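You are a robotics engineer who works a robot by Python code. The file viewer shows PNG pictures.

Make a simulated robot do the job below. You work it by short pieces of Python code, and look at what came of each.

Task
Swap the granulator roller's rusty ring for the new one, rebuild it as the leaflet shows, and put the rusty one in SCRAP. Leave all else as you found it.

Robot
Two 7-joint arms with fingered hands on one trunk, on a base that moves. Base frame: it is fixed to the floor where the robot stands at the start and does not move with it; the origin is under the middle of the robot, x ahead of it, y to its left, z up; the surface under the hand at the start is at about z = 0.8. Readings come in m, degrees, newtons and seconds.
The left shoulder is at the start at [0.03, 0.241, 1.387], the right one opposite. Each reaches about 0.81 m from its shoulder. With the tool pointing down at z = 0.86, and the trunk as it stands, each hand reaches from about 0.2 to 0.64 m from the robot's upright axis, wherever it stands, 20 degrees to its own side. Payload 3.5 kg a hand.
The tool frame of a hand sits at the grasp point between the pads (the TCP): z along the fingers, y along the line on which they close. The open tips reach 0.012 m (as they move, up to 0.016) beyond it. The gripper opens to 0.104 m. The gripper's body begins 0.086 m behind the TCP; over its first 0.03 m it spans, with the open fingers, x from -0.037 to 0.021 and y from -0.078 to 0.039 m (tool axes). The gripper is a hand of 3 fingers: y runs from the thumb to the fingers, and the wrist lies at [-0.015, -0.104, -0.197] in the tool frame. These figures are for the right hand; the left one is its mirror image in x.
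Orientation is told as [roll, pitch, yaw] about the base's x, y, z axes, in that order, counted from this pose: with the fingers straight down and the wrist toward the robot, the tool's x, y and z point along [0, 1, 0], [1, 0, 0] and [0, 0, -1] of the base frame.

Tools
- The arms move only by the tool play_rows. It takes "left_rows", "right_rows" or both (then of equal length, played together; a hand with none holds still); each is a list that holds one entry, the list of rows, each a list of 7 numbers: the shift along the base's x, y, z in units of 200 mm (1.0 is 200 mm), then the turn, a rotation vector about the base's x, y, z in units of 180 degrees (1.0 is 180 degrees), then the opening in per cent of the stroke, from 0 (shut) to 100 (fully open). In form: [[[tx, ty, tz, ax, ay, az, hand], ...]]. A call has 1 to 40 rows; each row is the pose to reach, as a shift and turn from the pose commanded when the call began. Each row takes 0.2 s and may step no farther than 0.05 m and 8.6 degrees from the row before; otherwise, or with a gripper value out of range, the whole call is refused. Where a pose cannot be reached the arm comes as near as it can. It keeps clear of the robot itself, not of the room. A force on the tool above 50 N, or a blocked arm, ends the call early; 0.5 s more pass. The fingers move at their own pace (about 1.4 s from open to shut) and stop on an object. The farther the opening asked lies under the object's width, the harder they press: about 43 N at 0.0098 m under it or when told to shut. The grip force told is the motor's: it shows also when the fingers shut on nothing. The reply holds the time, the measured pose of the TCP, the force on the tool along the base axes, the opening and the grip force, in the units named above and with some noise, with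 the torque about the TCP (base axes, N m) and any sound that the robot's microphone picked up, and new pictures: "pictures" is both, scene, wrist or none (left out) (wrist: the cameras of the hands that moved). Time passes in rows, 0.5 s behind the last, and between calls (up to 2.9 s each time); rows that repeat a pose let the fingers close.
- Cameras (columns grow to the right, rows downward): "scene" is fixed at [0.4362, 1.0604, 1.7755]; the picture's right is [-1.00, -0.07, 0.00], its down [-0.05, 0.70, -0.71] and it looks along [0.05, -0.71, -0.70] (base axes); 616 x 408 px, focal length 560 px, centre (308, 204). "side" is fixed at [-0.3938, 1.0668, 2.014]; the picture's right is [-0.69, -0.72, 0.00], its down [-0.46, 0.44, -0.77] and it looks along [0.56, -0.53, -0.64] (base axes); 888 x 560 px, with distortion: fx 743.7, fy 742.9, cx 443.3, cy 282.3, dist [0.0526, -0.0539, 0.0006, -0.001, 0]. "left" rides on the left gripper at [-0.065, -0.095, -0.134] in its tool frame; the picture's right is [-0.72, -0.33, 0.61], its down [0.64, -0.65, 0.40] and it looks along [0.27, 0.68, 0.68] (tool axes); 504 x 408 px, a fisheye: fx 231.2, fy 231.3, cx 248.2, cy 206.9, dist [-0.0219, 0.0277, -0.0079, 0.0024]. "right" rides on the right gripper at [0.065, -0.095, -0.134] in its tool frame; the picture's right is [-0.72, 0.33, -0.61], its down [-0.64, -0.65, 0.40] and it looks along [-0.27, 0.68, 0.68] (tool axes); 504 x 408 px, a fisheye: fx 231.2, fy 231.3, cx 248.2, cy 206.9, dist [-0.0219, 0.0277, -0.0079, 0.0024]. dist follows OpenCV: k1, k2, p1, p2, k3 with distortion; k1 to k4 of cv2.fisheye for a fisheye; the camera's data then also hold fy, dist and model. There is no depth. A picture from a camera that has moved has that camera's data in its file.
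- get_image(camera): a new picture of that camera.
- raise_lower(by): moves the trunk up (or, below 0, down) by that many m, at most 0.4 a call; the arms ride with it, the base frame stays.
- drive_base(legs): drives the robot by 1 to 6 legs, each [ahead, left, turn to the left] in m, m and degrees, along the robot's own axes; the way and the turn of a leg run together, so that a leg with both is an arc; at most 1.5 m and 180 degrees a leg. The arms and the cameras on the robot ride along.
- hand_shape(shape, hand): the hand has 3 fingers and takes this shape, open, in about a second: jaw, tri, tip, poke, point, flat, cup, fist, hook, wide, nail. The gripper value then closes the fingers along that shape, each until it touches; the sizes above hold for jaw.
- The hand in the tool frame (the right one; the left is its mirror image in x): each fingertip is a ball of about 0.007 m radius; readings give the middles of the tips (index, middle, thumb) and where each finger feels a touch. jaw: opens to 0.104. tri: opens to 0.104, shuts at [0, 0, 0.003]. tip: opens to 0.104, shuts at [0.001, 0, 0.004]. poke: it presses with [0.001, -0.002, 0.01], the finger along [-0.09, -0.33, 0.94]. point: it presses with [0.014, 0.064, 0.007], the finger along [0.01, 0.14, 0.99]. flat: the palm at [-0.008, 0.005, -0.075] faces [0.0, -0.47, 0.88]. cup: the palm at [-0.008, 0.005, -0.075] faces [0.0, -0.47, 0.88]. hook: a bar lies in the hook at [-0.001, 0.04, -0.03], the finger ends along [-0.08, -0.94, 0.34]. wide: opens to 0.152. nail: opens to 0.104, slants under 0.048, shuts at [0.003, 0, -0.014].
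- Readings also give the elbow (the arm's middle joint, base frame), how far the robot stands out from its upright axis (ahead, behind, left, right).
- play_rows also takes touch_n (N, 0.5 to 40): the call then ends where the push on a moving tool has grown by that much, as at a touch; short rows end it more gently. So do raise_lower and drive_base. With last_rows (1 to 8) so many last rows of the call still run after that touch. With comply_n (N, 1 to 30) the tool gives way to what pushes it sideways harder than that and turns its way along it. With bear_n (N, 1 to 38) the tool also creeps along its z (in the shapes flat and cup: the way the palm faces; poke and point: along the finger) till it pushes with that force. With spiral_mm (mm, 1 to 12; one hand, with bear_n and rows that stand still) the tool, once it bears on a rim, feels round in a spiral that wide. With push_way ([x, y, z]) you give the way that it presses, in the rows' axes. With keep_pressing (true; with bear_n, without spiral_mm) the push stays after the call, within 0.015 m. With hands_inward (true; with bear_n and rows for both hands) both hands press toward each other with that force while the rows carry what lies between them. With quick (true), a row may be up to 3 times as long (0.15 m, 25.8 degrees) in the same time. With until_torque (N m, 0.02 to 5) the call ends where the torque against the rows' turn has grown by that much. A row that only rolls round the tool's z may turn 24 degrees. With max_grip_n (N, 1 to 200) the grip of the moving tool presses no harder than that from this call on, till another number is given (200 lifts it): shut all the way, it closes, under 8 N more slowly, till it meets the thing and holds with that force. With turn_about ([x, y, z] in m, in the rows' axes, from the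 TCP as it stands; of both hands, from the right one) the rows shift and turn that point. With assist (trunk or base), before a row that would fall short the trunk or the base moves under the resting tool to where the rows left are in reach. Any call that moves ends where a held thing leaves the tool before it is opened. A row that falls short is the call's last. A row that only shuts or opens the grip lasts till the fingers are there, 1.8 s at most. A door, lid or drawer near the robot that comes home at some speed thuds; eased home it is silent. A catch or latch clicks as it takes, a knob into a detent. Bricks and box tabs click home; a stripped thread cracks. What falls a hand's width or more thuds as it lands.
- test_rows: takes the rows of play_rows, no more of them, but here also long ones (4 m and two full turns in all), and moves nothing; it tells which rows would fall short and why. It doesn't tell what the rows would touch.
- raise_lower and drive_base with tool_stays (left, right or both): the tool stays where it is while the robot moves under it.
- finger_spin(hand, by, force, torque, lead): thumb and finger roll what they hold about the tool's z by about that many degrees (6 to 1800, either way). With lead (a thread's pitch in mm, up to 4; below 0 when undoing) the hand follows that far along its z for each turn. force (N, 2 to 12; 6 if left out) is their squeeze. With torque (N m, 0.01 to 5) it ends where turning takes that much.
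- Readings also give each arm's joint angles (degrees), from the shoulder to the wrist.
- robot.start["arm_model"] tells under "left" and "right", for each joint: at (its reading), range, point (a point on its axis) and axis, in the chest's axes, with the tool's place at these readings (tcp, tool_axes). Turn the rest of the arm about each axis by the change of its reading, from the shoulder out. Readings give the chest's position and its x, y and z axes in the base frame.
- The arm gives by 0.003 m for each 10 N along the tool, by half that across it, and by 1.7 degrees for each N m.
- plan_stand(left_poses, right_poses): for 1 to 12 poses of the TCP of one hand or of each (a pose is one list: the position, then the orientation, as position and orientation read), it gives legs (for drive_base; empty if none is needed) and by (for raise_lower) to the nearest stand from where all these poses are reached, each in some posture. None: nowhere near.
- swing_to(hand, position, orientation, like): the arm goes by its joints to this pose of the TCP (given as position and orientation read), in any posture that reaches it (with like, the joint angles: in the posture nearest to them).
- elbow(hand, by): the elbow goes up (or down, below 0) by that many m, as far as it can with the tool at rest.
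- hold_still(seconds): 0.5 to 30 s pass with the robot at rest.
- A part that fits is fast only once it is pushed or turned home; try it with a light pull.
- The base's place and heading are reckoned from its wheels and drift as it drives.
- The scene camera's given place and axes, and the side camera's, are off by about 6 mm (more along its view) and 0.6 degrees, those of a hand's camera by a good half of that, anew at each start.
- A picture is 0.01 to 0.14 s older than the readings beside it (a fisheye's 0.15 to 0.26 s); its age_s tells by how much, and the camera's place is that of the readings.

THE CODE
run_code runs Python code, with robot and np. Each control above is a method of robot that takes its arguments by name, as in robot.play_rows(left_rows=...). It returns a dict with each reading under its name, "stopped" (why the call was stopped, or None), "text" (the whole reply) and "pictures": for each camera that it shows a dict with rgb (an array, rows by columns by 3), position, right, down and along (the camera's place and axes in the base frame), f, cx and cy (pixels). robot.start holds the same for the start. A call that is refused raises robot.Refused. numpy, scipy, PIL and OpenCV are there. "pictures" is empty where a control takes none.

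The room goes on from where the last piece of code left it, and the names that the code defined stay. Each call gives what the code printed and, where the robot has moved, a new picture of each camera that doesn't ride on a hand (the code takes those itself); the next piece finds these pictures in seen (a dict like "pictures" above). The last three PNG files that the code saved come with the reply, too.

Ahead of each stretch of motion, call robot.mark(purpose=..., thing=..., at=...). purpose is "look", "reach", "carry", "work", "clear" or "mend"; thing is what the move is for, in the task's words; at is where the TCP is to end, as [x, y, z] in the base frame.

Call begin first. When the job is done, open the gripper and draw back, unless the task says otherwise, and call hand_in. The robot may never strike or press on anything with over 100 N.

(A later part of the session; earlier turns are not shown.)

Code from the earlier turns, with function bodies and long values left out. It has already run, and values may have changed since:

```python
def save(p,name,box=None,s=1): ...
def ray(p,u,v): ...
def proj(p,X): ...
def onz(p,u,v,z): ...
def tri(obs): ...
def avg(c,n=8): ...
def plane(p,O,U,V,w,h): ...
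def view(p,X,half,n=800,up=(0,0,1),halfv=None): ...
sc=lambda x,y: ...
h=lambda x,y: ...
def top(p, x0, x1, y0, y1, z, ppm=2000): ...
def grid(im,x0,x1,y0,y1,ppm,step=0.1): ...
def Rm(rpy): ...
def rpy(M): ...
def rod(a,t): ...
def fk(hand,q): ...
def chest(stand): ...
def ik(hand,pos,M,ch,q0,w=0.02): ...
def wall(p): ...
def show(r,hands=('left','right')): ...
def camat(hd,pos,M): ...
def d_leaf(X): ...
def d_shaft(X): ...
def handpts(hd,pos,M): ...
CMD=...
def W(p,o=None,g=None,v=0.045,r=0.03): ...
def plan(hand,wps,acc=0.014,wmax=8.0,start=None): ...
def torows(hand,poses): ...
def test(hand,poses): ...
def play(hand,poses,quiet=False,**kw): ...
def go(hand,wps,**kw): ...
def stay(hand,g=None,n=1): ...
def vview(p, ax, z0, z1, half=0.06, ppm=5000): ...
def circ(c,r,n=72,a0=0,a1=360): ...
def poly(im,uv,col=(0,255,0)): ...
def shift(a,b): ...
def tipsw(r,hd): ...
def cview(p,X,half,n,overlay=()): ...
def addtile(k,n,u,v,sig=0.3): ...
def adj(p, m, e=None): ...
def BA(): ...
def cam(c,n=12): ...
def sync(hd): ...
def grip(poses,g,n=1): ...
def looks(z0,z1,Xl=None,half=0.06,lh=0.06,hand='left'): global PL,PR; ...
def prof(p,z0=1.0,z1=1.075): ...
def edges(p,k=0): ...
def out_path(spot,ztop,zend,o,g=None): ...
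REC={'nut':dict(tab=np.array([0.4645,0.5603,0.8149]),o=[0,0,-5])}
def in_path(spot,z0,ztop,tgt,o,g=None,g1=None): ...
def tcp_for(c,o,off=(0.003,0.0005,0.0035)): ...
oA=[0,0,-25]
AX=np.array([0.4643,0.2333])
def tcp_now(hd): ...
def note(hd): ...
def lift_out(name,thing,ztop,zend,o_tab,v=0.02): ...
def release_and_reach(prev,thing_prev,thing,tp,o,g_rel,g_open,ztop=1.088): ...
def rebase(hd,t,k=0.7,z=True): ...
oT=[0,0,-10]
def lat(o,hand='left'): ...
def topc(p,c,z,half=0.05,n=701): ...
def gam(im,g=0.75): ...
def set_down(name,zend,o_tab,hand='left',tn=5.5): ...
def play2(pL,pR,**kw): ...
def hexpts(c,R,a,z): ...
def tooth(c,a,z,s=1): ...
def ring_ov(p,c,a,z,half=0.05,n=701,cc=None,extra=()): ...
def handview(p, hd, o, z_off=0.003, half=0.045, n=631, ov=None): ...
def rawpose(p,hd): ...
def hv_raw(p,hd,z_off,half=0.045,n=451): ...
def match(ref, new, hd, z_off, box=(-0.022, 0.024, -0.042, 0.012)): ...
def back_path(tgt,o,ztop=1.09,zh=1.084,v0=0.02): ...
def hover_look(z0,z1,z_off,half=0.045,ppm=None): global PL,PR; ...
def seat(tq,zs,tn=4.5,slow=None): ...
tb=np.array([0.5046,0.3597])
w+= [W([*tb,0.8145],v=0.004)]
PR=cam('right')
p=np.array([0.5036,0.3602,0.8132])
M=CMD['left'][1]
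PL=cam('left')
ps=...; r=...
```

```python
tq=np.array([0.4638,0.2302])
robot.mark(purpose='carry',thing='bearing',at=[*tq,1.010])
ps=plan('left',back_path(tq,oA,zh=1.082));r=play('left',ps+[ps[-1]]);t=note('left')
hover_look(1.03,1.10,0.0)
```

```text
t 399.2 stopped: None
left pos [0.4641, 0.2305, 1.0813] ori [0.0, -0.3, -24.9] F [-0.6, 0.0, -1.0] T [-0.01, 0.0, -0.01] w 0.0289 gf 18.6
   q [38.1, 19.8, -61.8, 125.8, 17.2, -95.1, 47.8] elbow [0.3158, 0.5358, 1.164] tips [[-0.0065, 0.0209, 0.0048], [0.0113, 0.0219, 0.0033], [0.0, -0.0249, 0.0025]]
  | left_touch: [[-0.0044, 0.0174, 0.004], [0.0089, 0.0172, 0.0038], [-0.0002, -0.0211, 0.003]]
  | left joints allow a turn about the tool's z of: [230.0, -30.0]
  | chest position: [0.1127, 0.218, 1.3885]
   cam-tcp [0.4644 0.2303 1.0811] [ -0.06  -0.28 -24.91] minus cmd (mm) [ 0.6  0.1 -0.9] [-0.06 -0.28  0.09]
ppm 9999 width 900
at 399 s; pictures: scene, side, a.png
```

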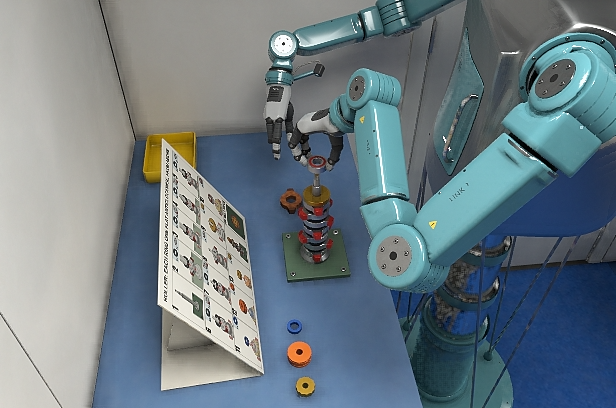

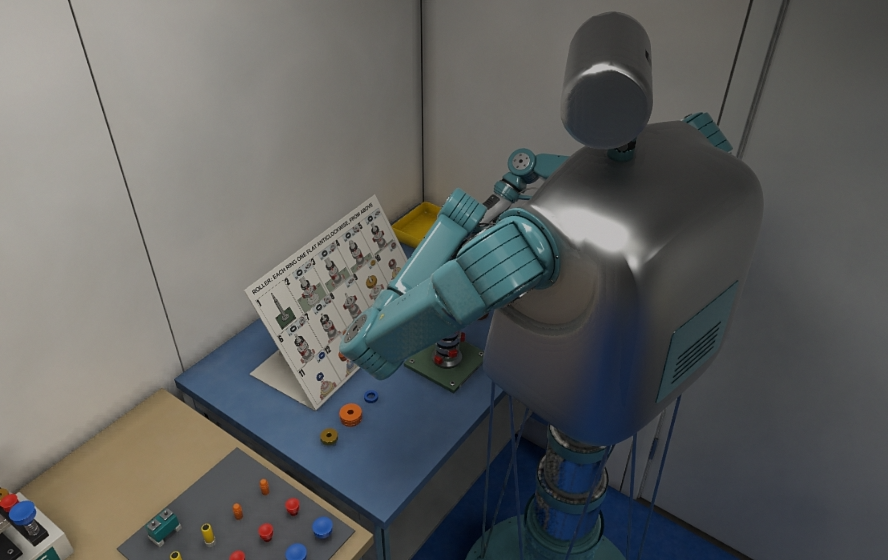

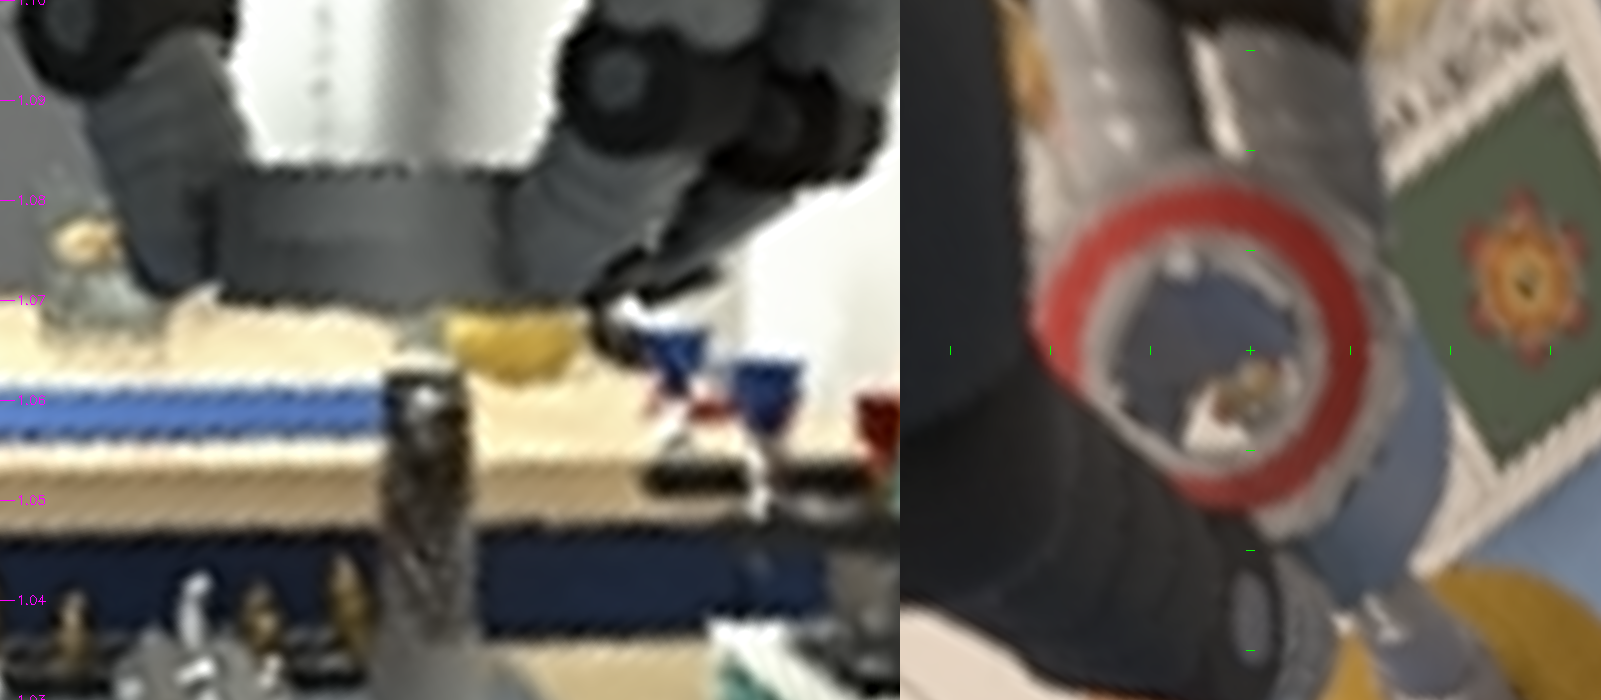

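```python
ps=plan('left',[W([*tq,1.068],v=0.004,r=0),W([*tq,1.0365],v=0.005)])
r=play('left',ps+[ps[-1]],touch_n=3.5);t=note('left')
hover_look(0.99,1.06,0.0)
```

```text
t 401.8 stopped: None
left pos [0.4638, 0.2309, 1.0356] ori [0.0, -0.4, -24.9] F [0.3, -0.2, -1.0] T [-0.02, 0.03, 0.03] w 0.0289 gf 17.7
   q [33.9, 21.5, -64.5, 121.5, 12.6, -87.2, 47.6] elbow [0.2968, 0.5438, 1.1476] tips [[-0.0065, 0.0209, 0.0048], [0.0113, 0.0219, 0.0033], [0.0, -0.0249, 0.0025]]
  | left_touch: [[-0.0043, 0.0175, 0.004], [0.0087, 0.0167, 0.0043], [0.0004, -0.0213, 0.0025]]
  | left joints allow a turn about the tool's z of: [230.0, -50.0]
  | chest position: [0.1126, 0.218, 1.3885]
   cam-tcp [0.4628 0.231  1.0369] [ -0.04  -0.24 -24.94] minus cmd (mm) [-1.   0.8  0.4] [-0.04 -0.24  0.06]
ppm 9999 width 900
at 402 s; pictures: scene, side, a.png
```

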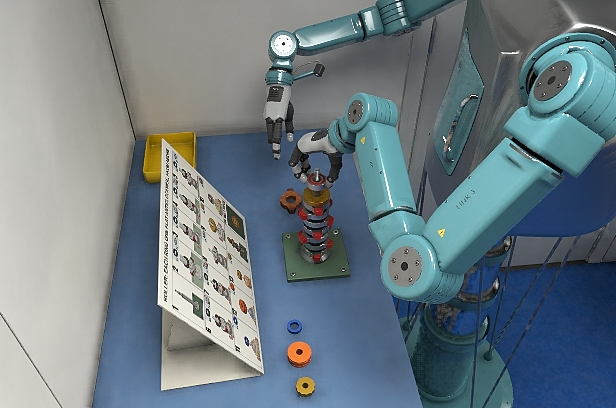

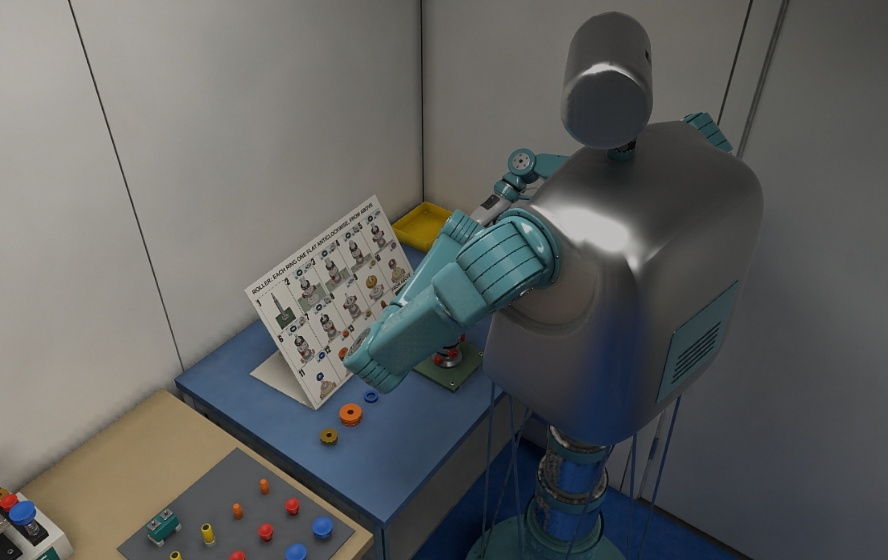

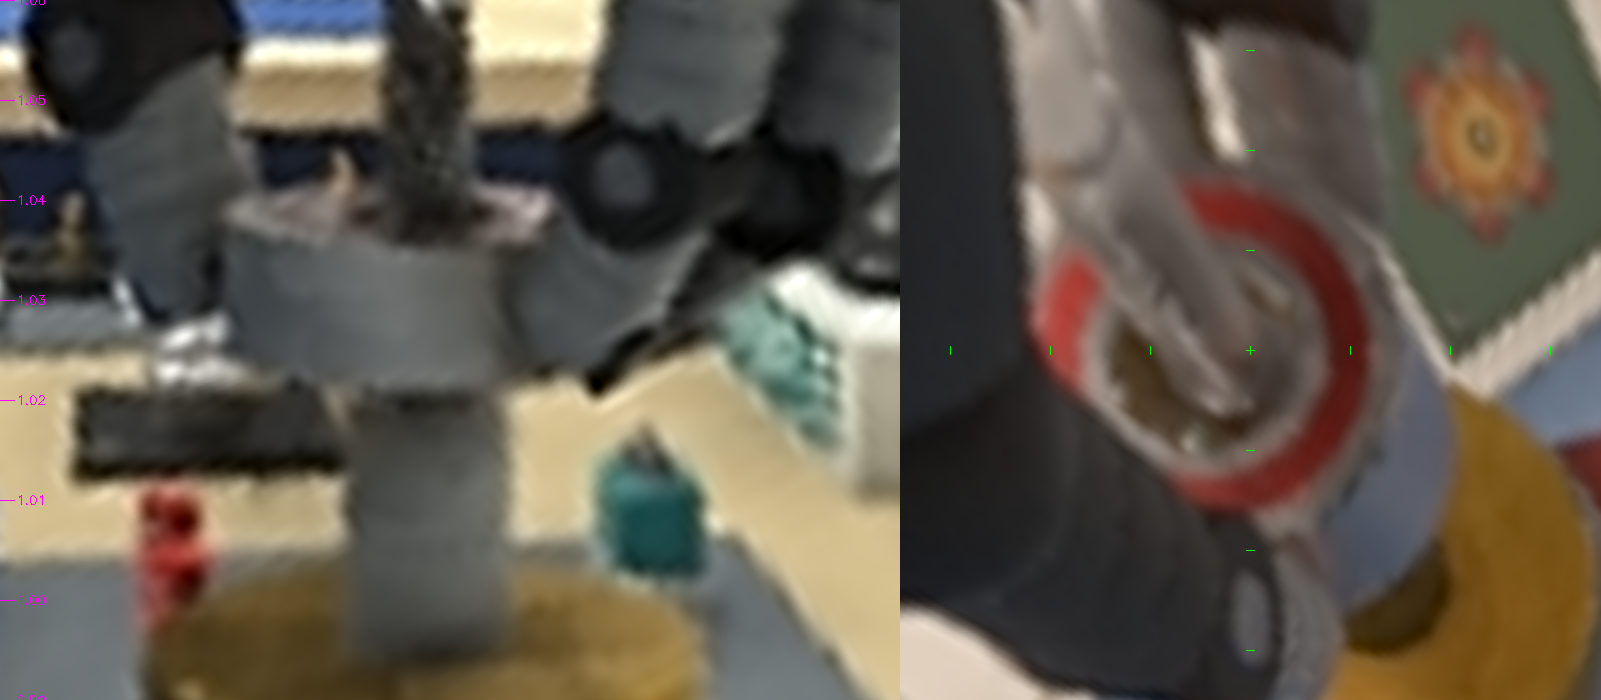

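```python
tq=np.array([0.4640,0.2291])
CMD['left'][1]=Rm(oA)
ps=plan('left',[W([*tq,1.035],v=0.001,r=0),W([*tq,1.028],v=0.0025,r=0),W([*tq,1.0155],v=0.005,r=0),W([*tq,1.0045],v=0.0025)])
r=play('left',ps,touch_n=4.5);t=note('left');m=0.5*(t+np.array(r['left_position']));print(m)
hover_look(0.97,1.04,0.0)
```

```text
t 404.8 stopped: stopped in row 12 (left hand): the force on the tool changed by as much as was asked; the commanded pose now lies on the row's line, as far along as the tool got
left pos [0.4631, 0.2291, 1.0073] ori [0.0, -0.4, -24.9] F [0.8, -0.4, 0.9] T [-0.03, -0.03, 0.0] w 0.0295 gf 17.9
   q [32.3, 22.1, -66.7, 117.9, 10.2, -82.2, 48.6] elbow [0.2899, 0.5455, 1.1457] tips [[-0.0057, 0.0204, 0.0039], [0.011, 0.0212, 0.0041], [0.001, -0.0257, 0.0024]]
  | left_touch: [[-0.0057, 0.0166, 0.0055], [0.0087, 0.0169, 0.0037], [0.0012, -0.0207, 0.0033]]
  | left joints allow a turn about the tool's z of: [220.0, -60.0]
  | chest position: [0.1125, 0.2181, 1.3888]
  | stopped in row 12 (left hand): the force on the tool changed by as much as was asked; the commanded pose now lies on the row's line, as far along as the tool got
   cam-tcp [0.4645 0.2294 1.0093] [ -0.    -0.39 -24.96] minus cmd (mm) [1.4 0.3 2. ] [-0.    0.01 -0.06]
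[0.4638 0.2292 1.0083]
ppm 9999 width 900
at 405 s; pictures: scene, side, a.png
```

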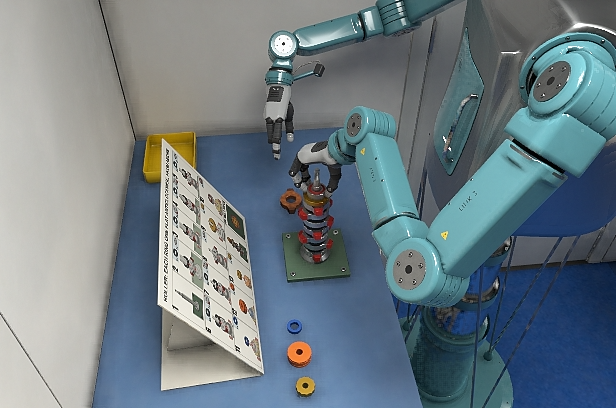

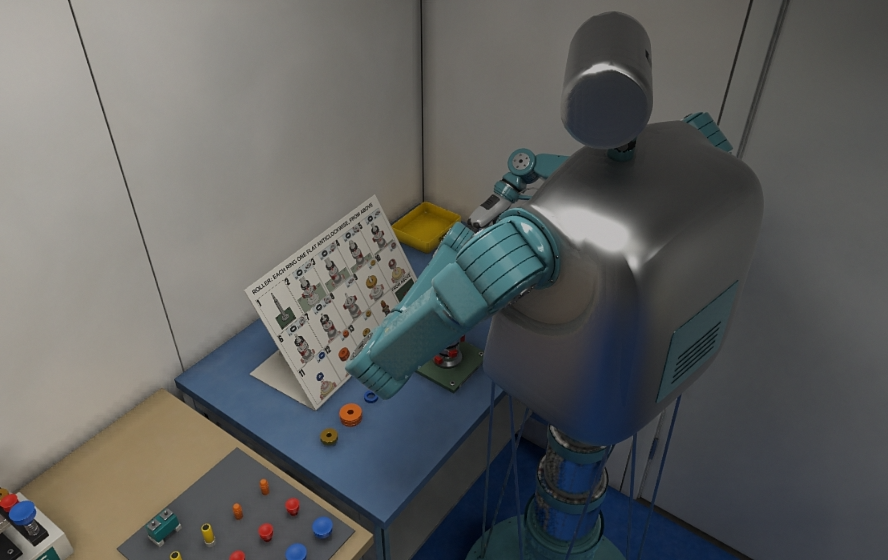

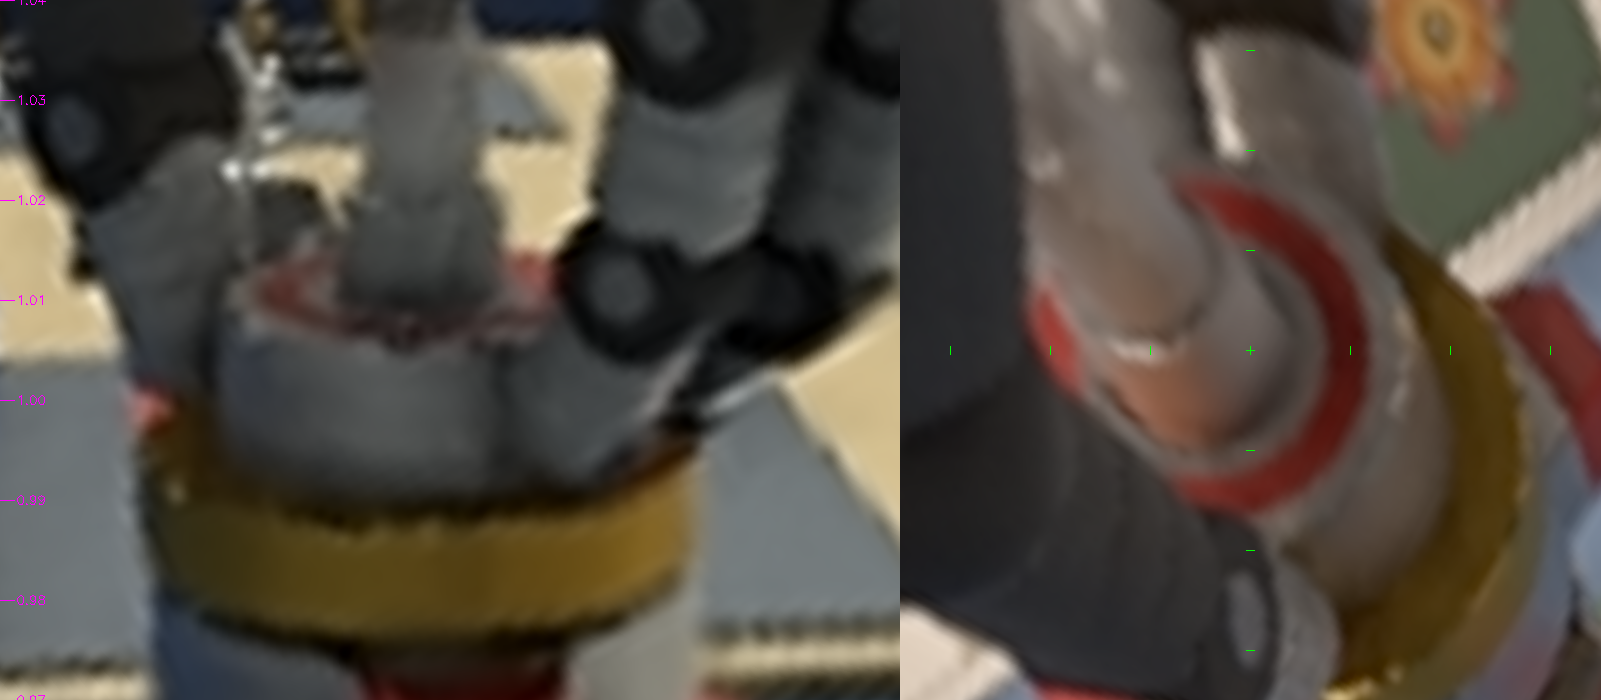

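```python
def leave(name,m,gopen,g0,ztop=1.088):
    CMD['left']=[np.array(m),Rm(oA),g0]
    robot.mark(purpose='clear',thing=name,at=[0.4635,0.2302,ztop])
    ps=[(np.array(m)+[0,0,0.0004],Rm(oA),gopen)]*2
    ps+=plan('left',[W([0.4635,0.2302,m[2]+0.018],v=0.012,r=0),W([0.4635,0.2302,ztop],v=0.03)],start=[ps[0][0],ps[0][1],gopen])
    r=play('left',ps,quiet=True);print(r['stopped'],r['left_position'],r['left_wrist_force']);return r
r=leave('bearing',[0.4639,0.2292,1.0085],54,20)
tb=np.array([0.4938,0.4248])
robot.mark(purpose='reach',thing='blue spacer',at=[*tb,0.8125])
w=out_path(tb,1.088,0.82,oT);w[1]['g']=47
w+= [W([*tb,0.8138],v=0.004)]
ps=plan('left',w);print(len(ps))
r=play('left',ps+[ps[-1]])
t=note('left')
PL=cam('left');PR=cam('right')
d=match(REC['blue']['tab_pic'],PL,'left',-0.002,box=(-0.016,0.018,-0.016,0.016))
save(np.hstack([handview(REC['blue']['tab_pic'],'left',None,-0.002),handview(PL,'left',None,-0.002)]),'a.png')
save(vview(PR,AX,0.95,1.07,ppm=6000,half=0.05)[0],'b.png')
```

```text
None [0.4618, 0.2304, 1.0885] [0.1, 0.1, -0.2]
14
t 411.2 stopped: None
left pos [0.493, 0.425, 0.8136] ori [0.1, 0.0, -9.9] F [0.2, -1.0, -0.5] T [-0.03, 0.03, -0.05] w 0.0494 gf 0.0
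   q [13.7, 36.0, -55.0, 87.6, 1.3, -39.8, 53.3] elbow [0.2031, 0.6201, 1.1415] tips [[-0.0061, 0.032, 0.0037], [0.0109, 0.0323, 0.0039], [-0.0011, -0.0335, 0.003]]
  | left joints allow a turn about the tool's z of: [40.0, -150.0]
  | chest position: [0.1125, 0.218, 1.389]
   cam-tcp [0.4941 0.4239 0.8144] [-0.06 -0.08 -9.99] minus cmd (mm) [ 0.3 -0.9  0.6] [-0.06 -0.08  0.01]
   match 0.53: part is -2.6 mm ahead, -1.0 mm left
at 411 s; pictures: scene, side, a.png, b.png
```

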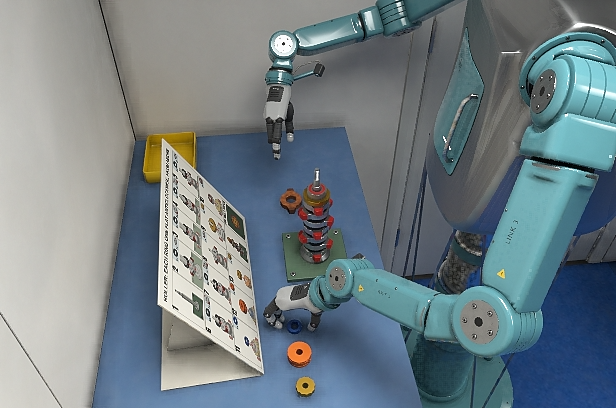

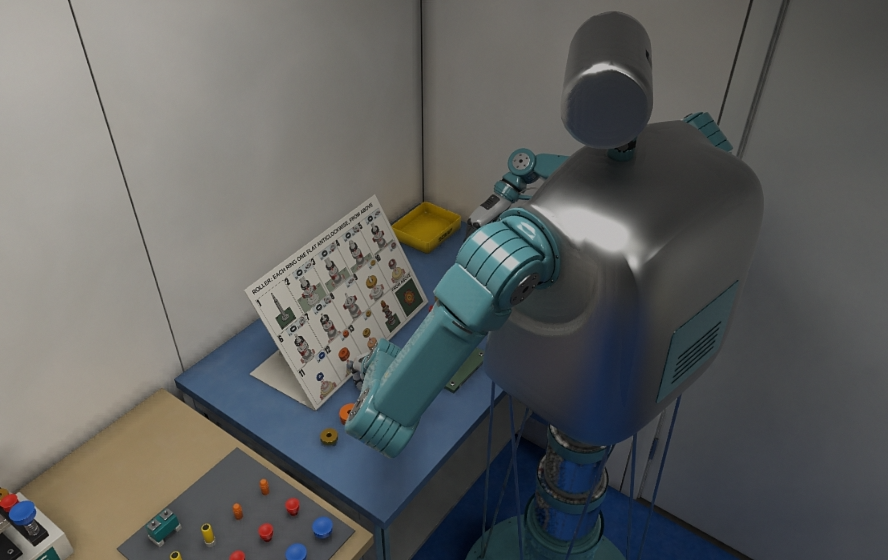

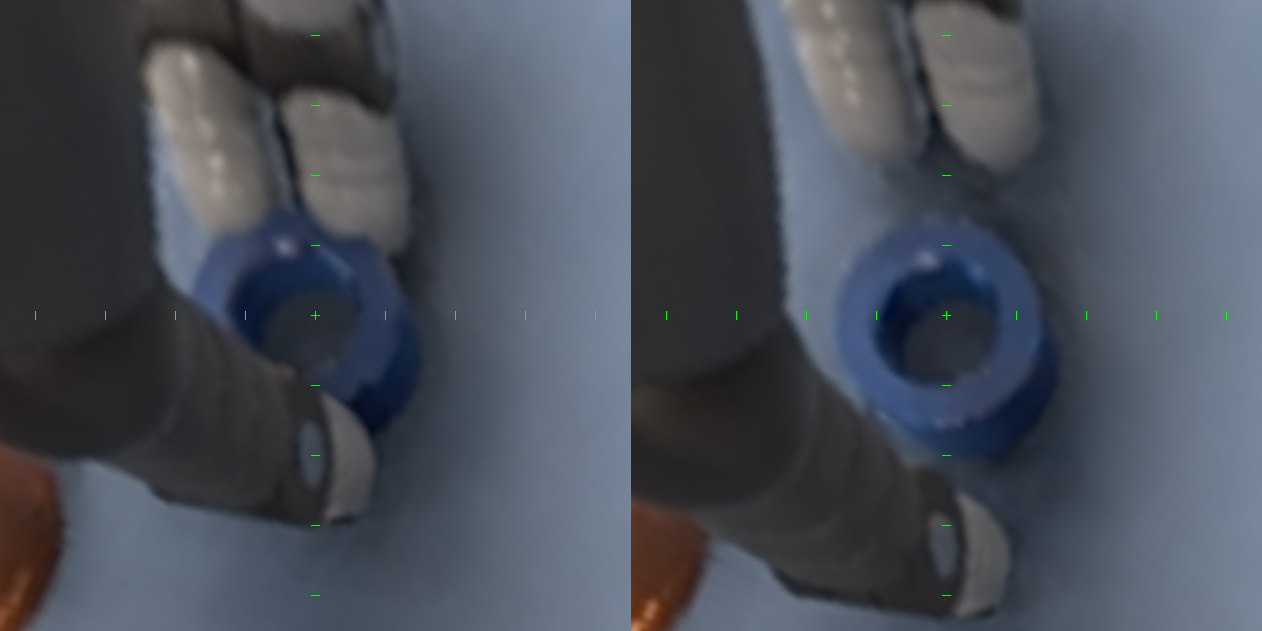

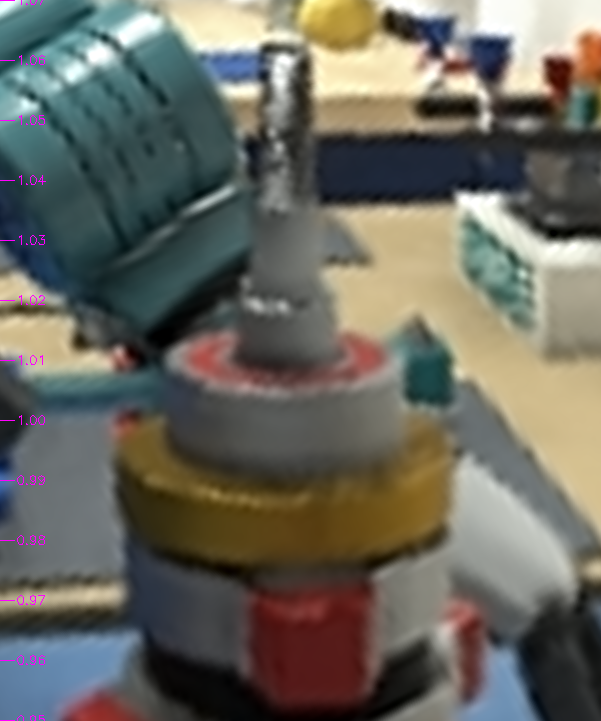

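```python
p=np.array([0.4936,0.4242,0.8118]);M=CMD['left'][1]
robot.mark(purpose='reach',thing='blue spacer',at=list(p))
r=play('left',[(p+[0,0,0.0007],M,47),(p,M,47),(p,M,8),(p,M,8)],max_grip_n=14)
t=note('left');PL=cam('left');d=match(REC['blue']['tab_pic'],PL,'left',-0.002,box=(-0.016,0.018,-0.016,0.016))
save(np.hstack([handview(REC['blue']['tab_pic'],'left',None,-0.002),handview(PL,'left',None,-0.002)]),'b.png')
```

```text
t 412.9 stopped: None
left pos [0.4929, 0.4252, 0.8131] ori [0.1, 0.0, -10.0] F [0.2, 0.0, 1.4] T [-0.01, 0.0, 0.02] w 0.0211 gf 14.1
   q [13.7, 35.8, -55.0, 87.2, 1.2, -39.6, 53.3] elbow [0.2012, 0.6167, 1.1389] tips [[-0.0067, 0.0171, 0.0042], [0.0105, 0.0179, 0.0035], [-0.0003, -0.0201, 0.0039]]
  | left_mean force: [0.17, -0.22, 1.6]
  | left_touch: [[-0.0051, 0.0133, 0.0048], [0.0091, 0.013, 0.0036], [-0.0003, -0.0154, 0.003]]
  | right_mean force: [-0.07, 0.05, 0.37]
  | left joints allow a turn about the tool's z of: [40.0, -140.0]
  | chest position: [0.1125, 0.218, 1.389]
   cam-tcp [0.4941 0.4237 0.8134] [ 0.    0.04 -9.99] minus cmd (mm) [ 0.5 -0.5  1.6] [0.   0.04 0.01]
   match 0.97: part is -1.8 mm ahead, -0.4 mm left
at 413 s; pictures: scene, side, b.png
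```

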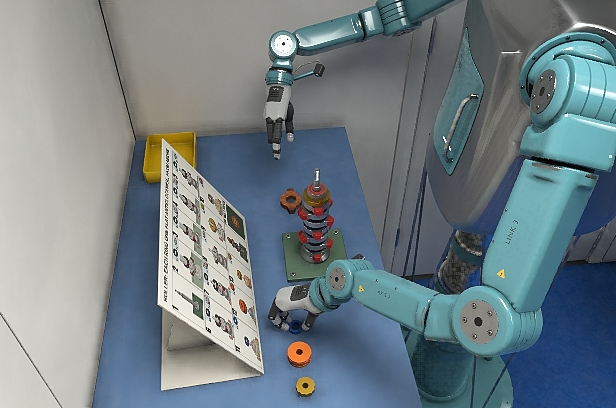

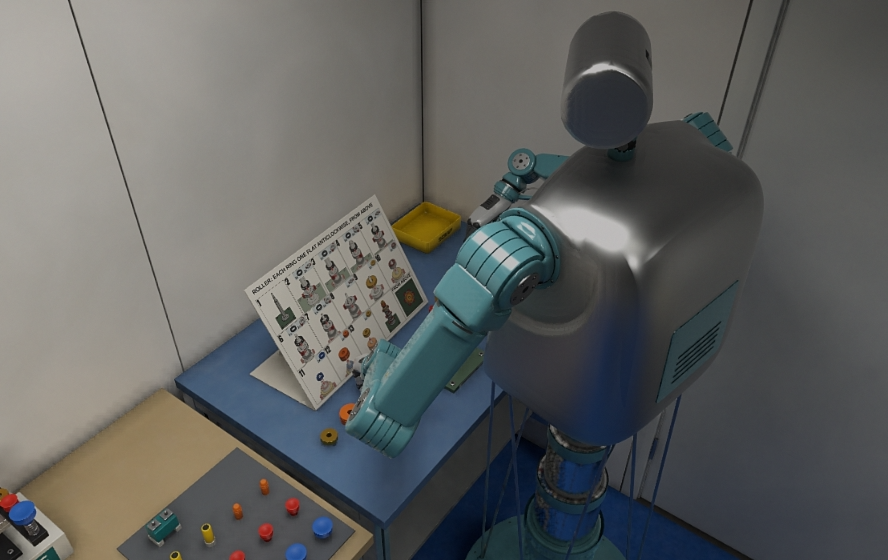

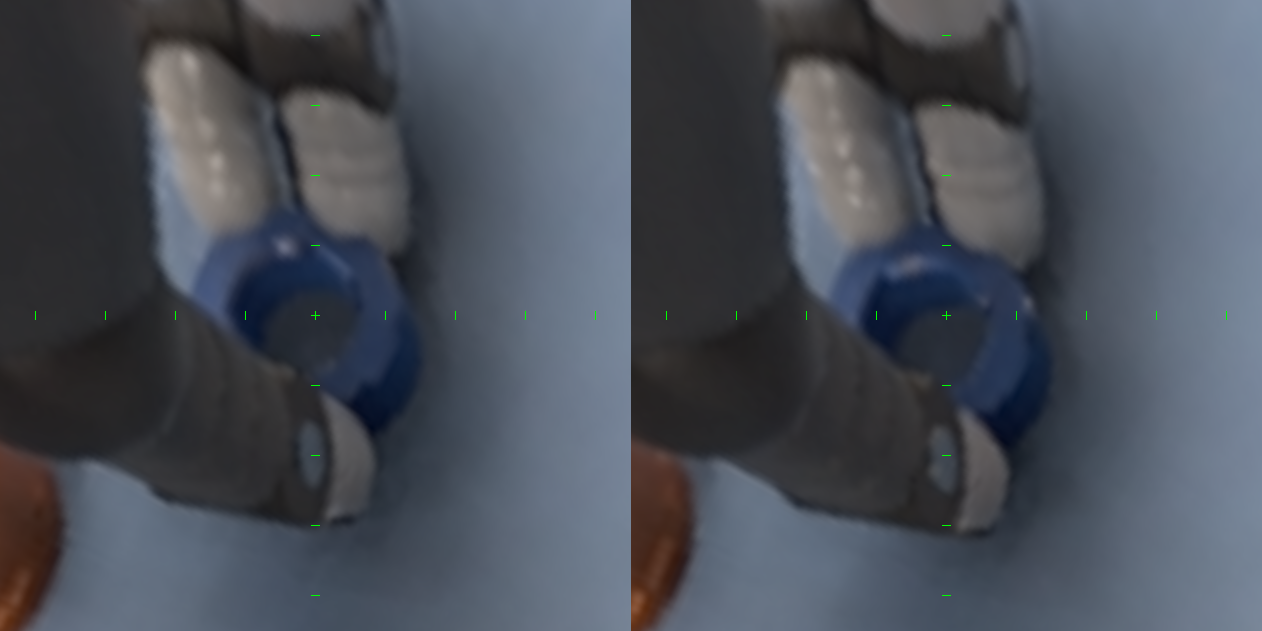

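```python
tq=np.array([0.4642,0.2297])
robot.mark(purpose='carry',thing='blue spacer',at=[*tq,1.022])
ps=plan('left',back_path(tq,oA,zh=1.081));r=play('left',ps,quiet=True);print(r['stopped'],r['left_position'],r['left_gripper_width'],r.get('left_touch'))
if r['left_gripper_width']>0.016 and not r['stopped']:
    ps=plan('left',[W([*tq,1.068],v=0.004,r=0),W([*tq,1.0375],v=0.005)])
    r=play('left',ps+[ps[-1]],touch_n=3.0);t=note('left')
hover_look(0.99,1.06,-0.002)
```

```text
None [0.4623, 0.2301, 1.0803] 0.0202 [[-0.0036, 0.0123, 0.0046], [0.0083, 0.0125, 0.0044], [-0.0005, -0.0145, 0.0031]]
t 419.2 stopped: None
left pos [0.4638, 0.2289, 1.0356] ori [0.1, -0.1, -25.1] F [0.2, 0.0, -0.1] T [0.0, 0.01, 0.0] w 0.0196 gf 13.5
   q [34.7, 21.5, -65.0, 121.3, 13.2, -87.3, 48.1] elbow [0.3007, 0.5447, 1.1521] tips [[-0.0057, 0.0165, 0.0042], [0.0107, 0.0165, 0.0045], [-0.0003, -0.0201, 0.0039]]
  | left_touch: [[-0.0041, 0.0125, 0.0042], [0.0097, 0.013, 0.0043], [0.0004, -0.0151, 0.0031]]
  | left joints allow a turn about the tool's z of: [230.0, -50.0]
  | chest position: [0.1123, 0.2181, 1.3897]
   cam-tcp [0.464  0.2288 1.038 ] [  0.02  -0.12 -25.1 ] minus cmd (mm) [-0.2 -0.9  0.5] [ 0.02 -0.12 -0.1 ]
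ppm 9999 width 900
at 419 s; pictures: scene, side, a.png
```

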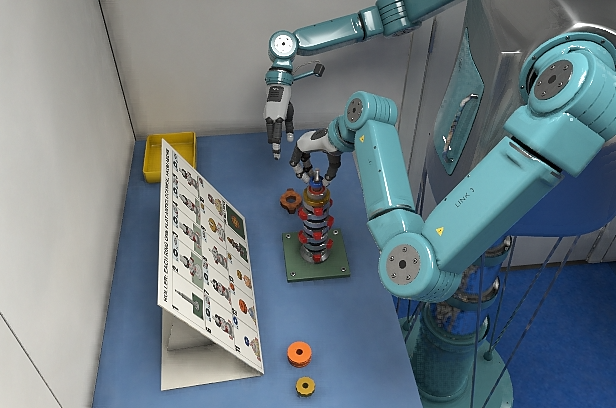

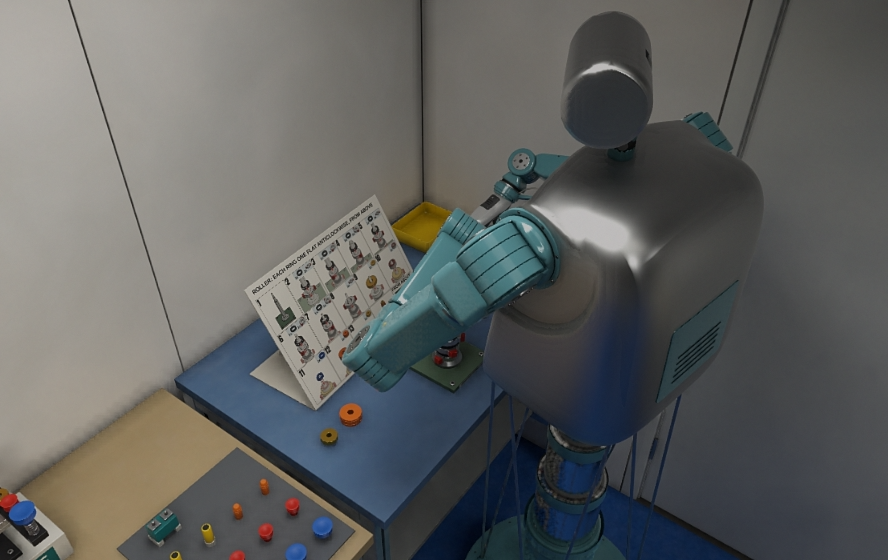

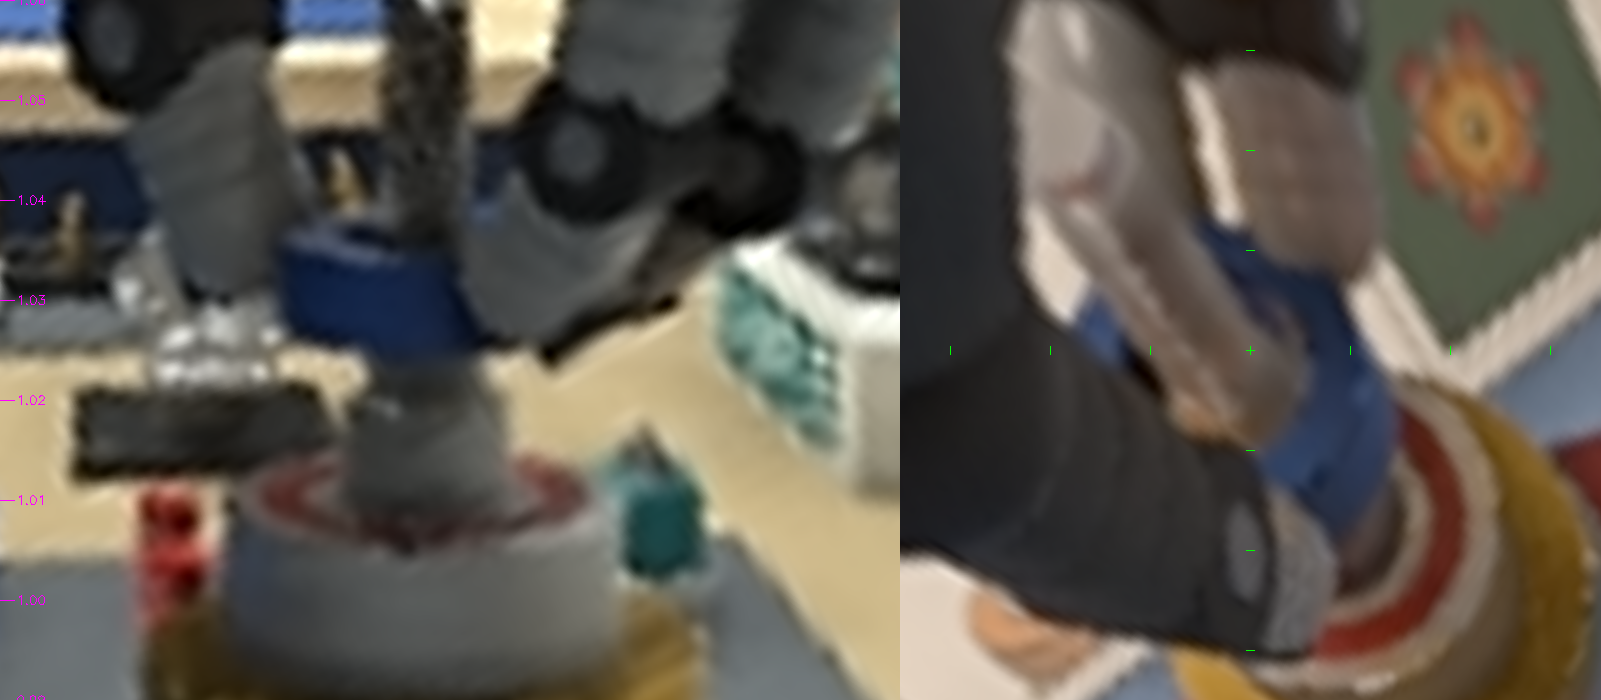

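```python
CMD['left'][1]=Rm(oA);tq=np.array([0.4642,0.2299])
ps=plan('left',[W([*tq,1.030],v=0.0025,r=0),W([*tq,1.016],v=0.0025)])
r=play('left',ps,touch_n=3.5);t=note('left');m=0.5*(t+np.array(r['left_position']));print(m)
hover_look(0.98,1.05,-0.002)
```

```text
t 421.5 stopped: stopped in row 9 (left hand): the force on the tool changed by as much as was asked; the commanded pose now lies on the row's line, as far along as the tool got
left pos [0.4632, 0.2289, 1.0222] ori [0.1, -0.1, -25.1] F [0.4, -0.2, 0.2] T [0.0, -0.05, 0.0] w 0.0195 gf 14.1
   q [33.3, 21.8, -65.7, 119.6, 11.7, -84.8, 48.1] elbow [0.2949, 0.5445, 1.1449] tips [[-0.0057, 0.0165, 0.0042], [0.0107, 0.0165, 0.0045], [-0.0003, -0.0201, 0.0039]]
  | left_touch: [[-0.0047, 0.0118, 0.0048], [0.009, 0.0117, 0.0041], [-0.0007, -0.0144, 0.0027]]
  | left joints allow a turn about the tool's z of: [230.0, -50.0]
  | chest position: [0.1122, 0.2181, 1.3897]
  | stopped in row 9 (left hand): the force on the tool changed by as much as was asked; the commanded pose now lies on the row's line, as far along as the tool got
   cam-tcp [0.4627 0.23   1.0226] [ -0.01  -0.22 -25.01] minus cmd (mm) [-0.5  1.1  0.4] [-0.11 -0.12  0.09]
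[0.463  0.2295 1.0224]
ppm 9999 width 900
at 421 s; pictures: scene, side, a.png
```

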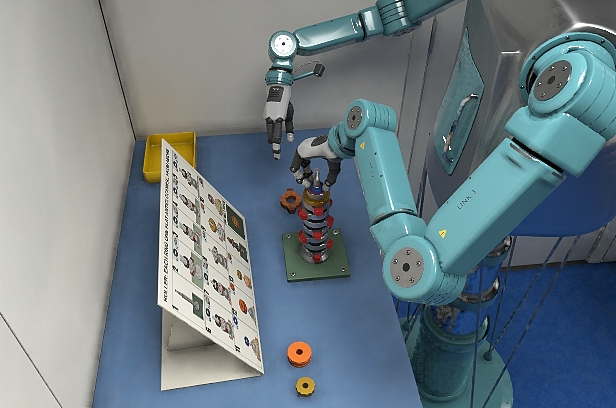

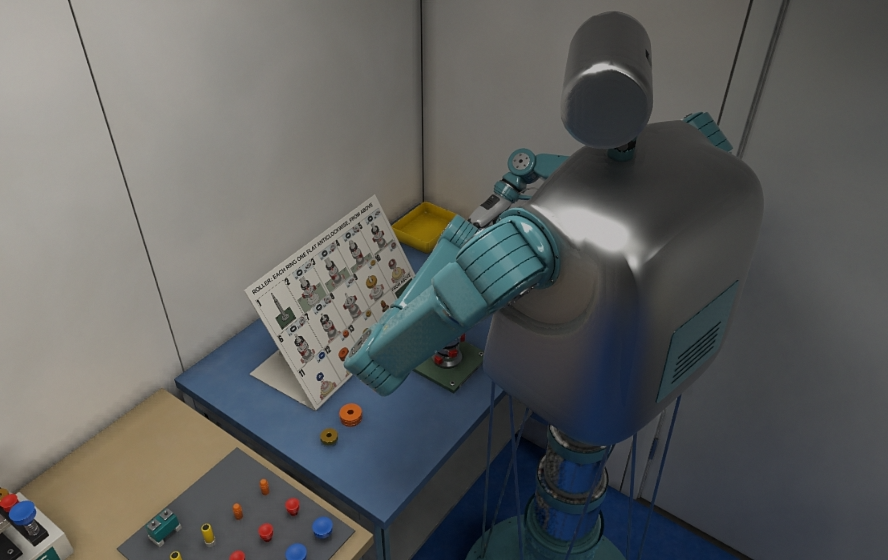

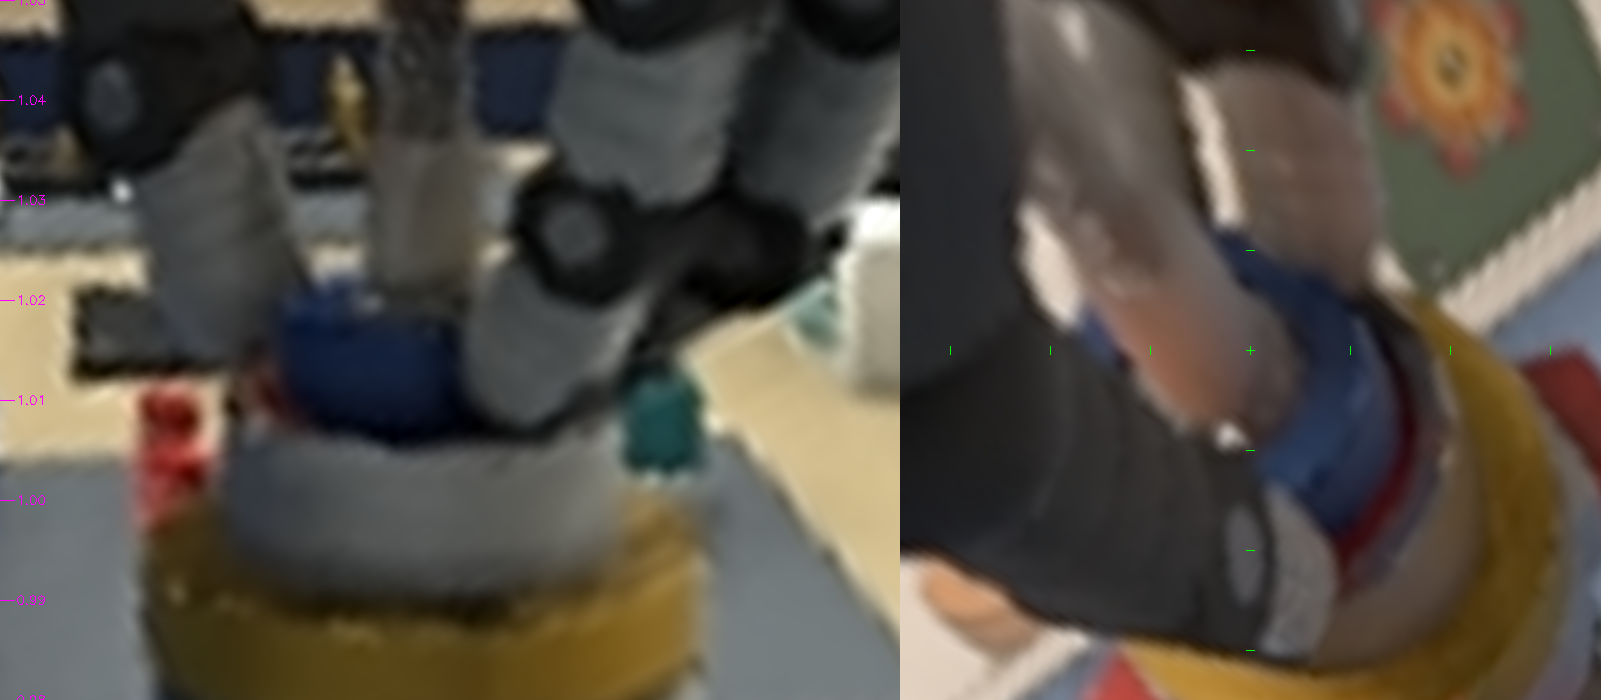

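```python
r=leave('blue spacer',[0.4633,0.2295,1.0224],45,8)
tb=np.array([0.4818,0.4907])
robot.mark(purpose='reach',thing='orange pulley',at=[*tb,0.8165])
w=out_path(tb,1.088,0.826,oT);w[1]['g']=64
w+= [W([*tb,0.817],v=0.005)]
ps=plan('left',w);print(len(ps))
r=play('left',ps+[ps[-1]])
t=note('left')
PL=cam('left');PR=cam('right')
save(handview(PL,'left',None,0.0035),'a.png')
save(vview(PR,AX,0.95,1.07,ppm=6000,half=0.05)[0],'b.png')
```

```text
None [0.4644, 0.2314, 1.0886] [0.0, -0.1, -0.1]
15
t 427.6 stopped: None
left pos [0.4824, 0.4897, 0.8147] ori [0.0, 0.1, -10.1] F [0.5, -0.1, -0.1] T [0.01, 0.03, 0.02] w 0.0683 gf 0.1
   q [9.9, 44.4, -51.0, 88.6, 7.2, -32.6, 49.3] elbow [0.1866, 0.6559, 1.1615] tips [[-0.0056, 0.04, 0.0035], [0.0109, 0.04, 0.0043], [-0.0001, -0.0414, 0.0039]]
  | left joints allow a turn about the tool's z of: [30.0, -170.0]
  | chest position: [0.1105, 0.2198, 1.3884]
   cam-tcp [0.4832 0.4909 0.8164] [  0.06   0.11 -10.16] minus cmd (mm) [ 1.4  0.2 -0.6] [ 0.06  0.11 -0.16]
at 428 s; pictures: scene, side, a.png, b.png
```

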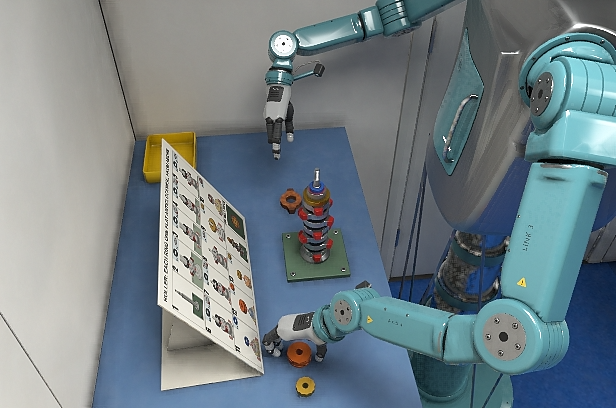

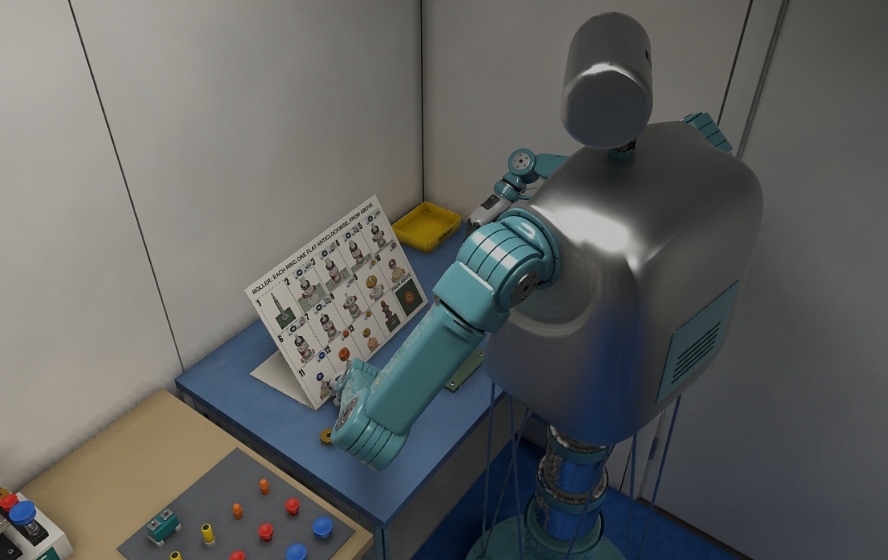

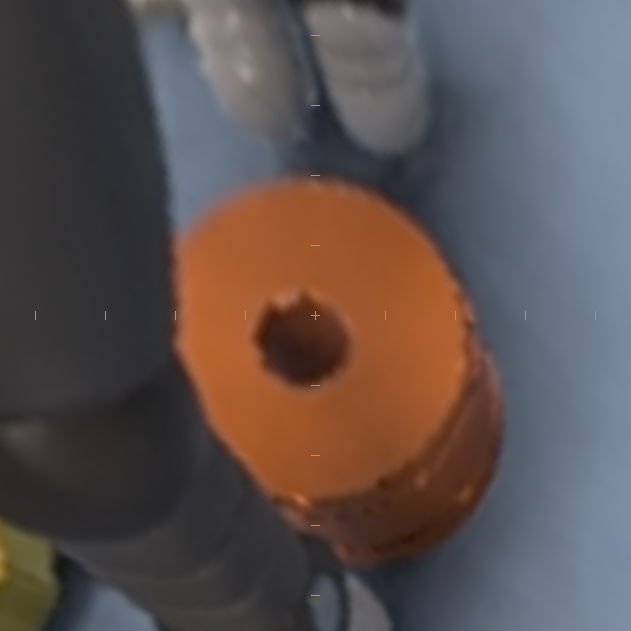

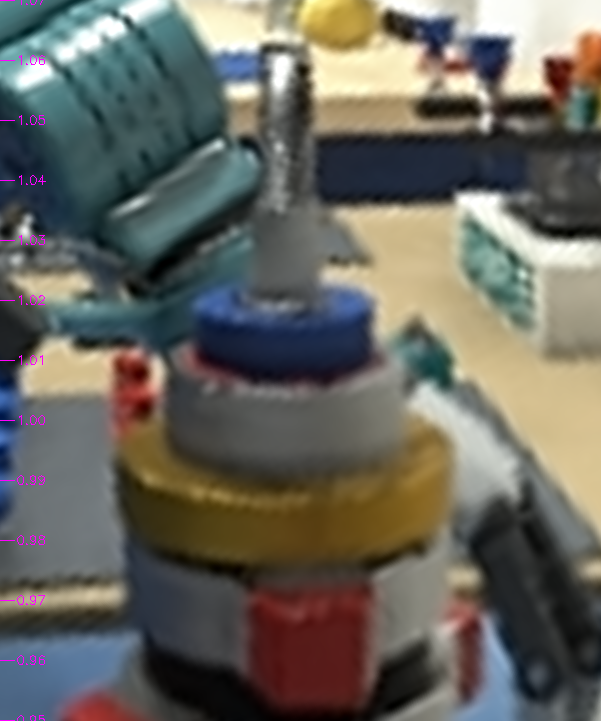

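```python
p=CMD['left'][0]+[-0.0024,-0.0006,0];M=CMD['left'][1]
robot.mark(purpose='reach',thing='orange pulley',at=list(p))
r=play('left',[(p,M,60),(p,M,25),(p,M,25)],max_grip_n=18)
t=note('left');PL=cam('left');REC['pulley']['tab_pic']=PL
save(handview(PL,'left',None,0.0035),'b.png')
```

```text
t 429.1 stopped: None
left pos [0.4791, 0.4918, 0.8146] ori [0.0, 0.1, -10.1] F [0.4, 0.1, 1.3] T [0.01, 0.0, -0.02] w 0.0389 gf 18.5
   q [9.4, 44.6, -50.7, 89.3, 6.8, -32.8, 49.6] elbow [0.1825, 0.653, 1.1586] tips [[-0.0065, 0.0248, 0.0039], [0.011, 0.0255, 0.0034], [0.0003, -0.0281, 0.0034]]
  | left_mean force: [0.12, -0.06, 0.11]
  | left_touch: [[-0.0047, 0.0217, 0.0044], [0.0093, 0.0208, 0.0029], [0.0009, -0.0227, 0.0036]]
  | right_mean force: [-0.32, 0.21, -0.08]
  | left joints allow a turn about the tool's z of: [30.0, -180.0]
  | chest position: [0.1105, 0.2198, 1.3884]
   cam-tcp [0.4808 0.492  0.8169] [ -0.     0.07 -10.05] minus cmd (mm) [ 1.4  1.9 -0.1] [-0.    0.07 -0.05]
at 429 s; pictures: scene, side, b.png
```

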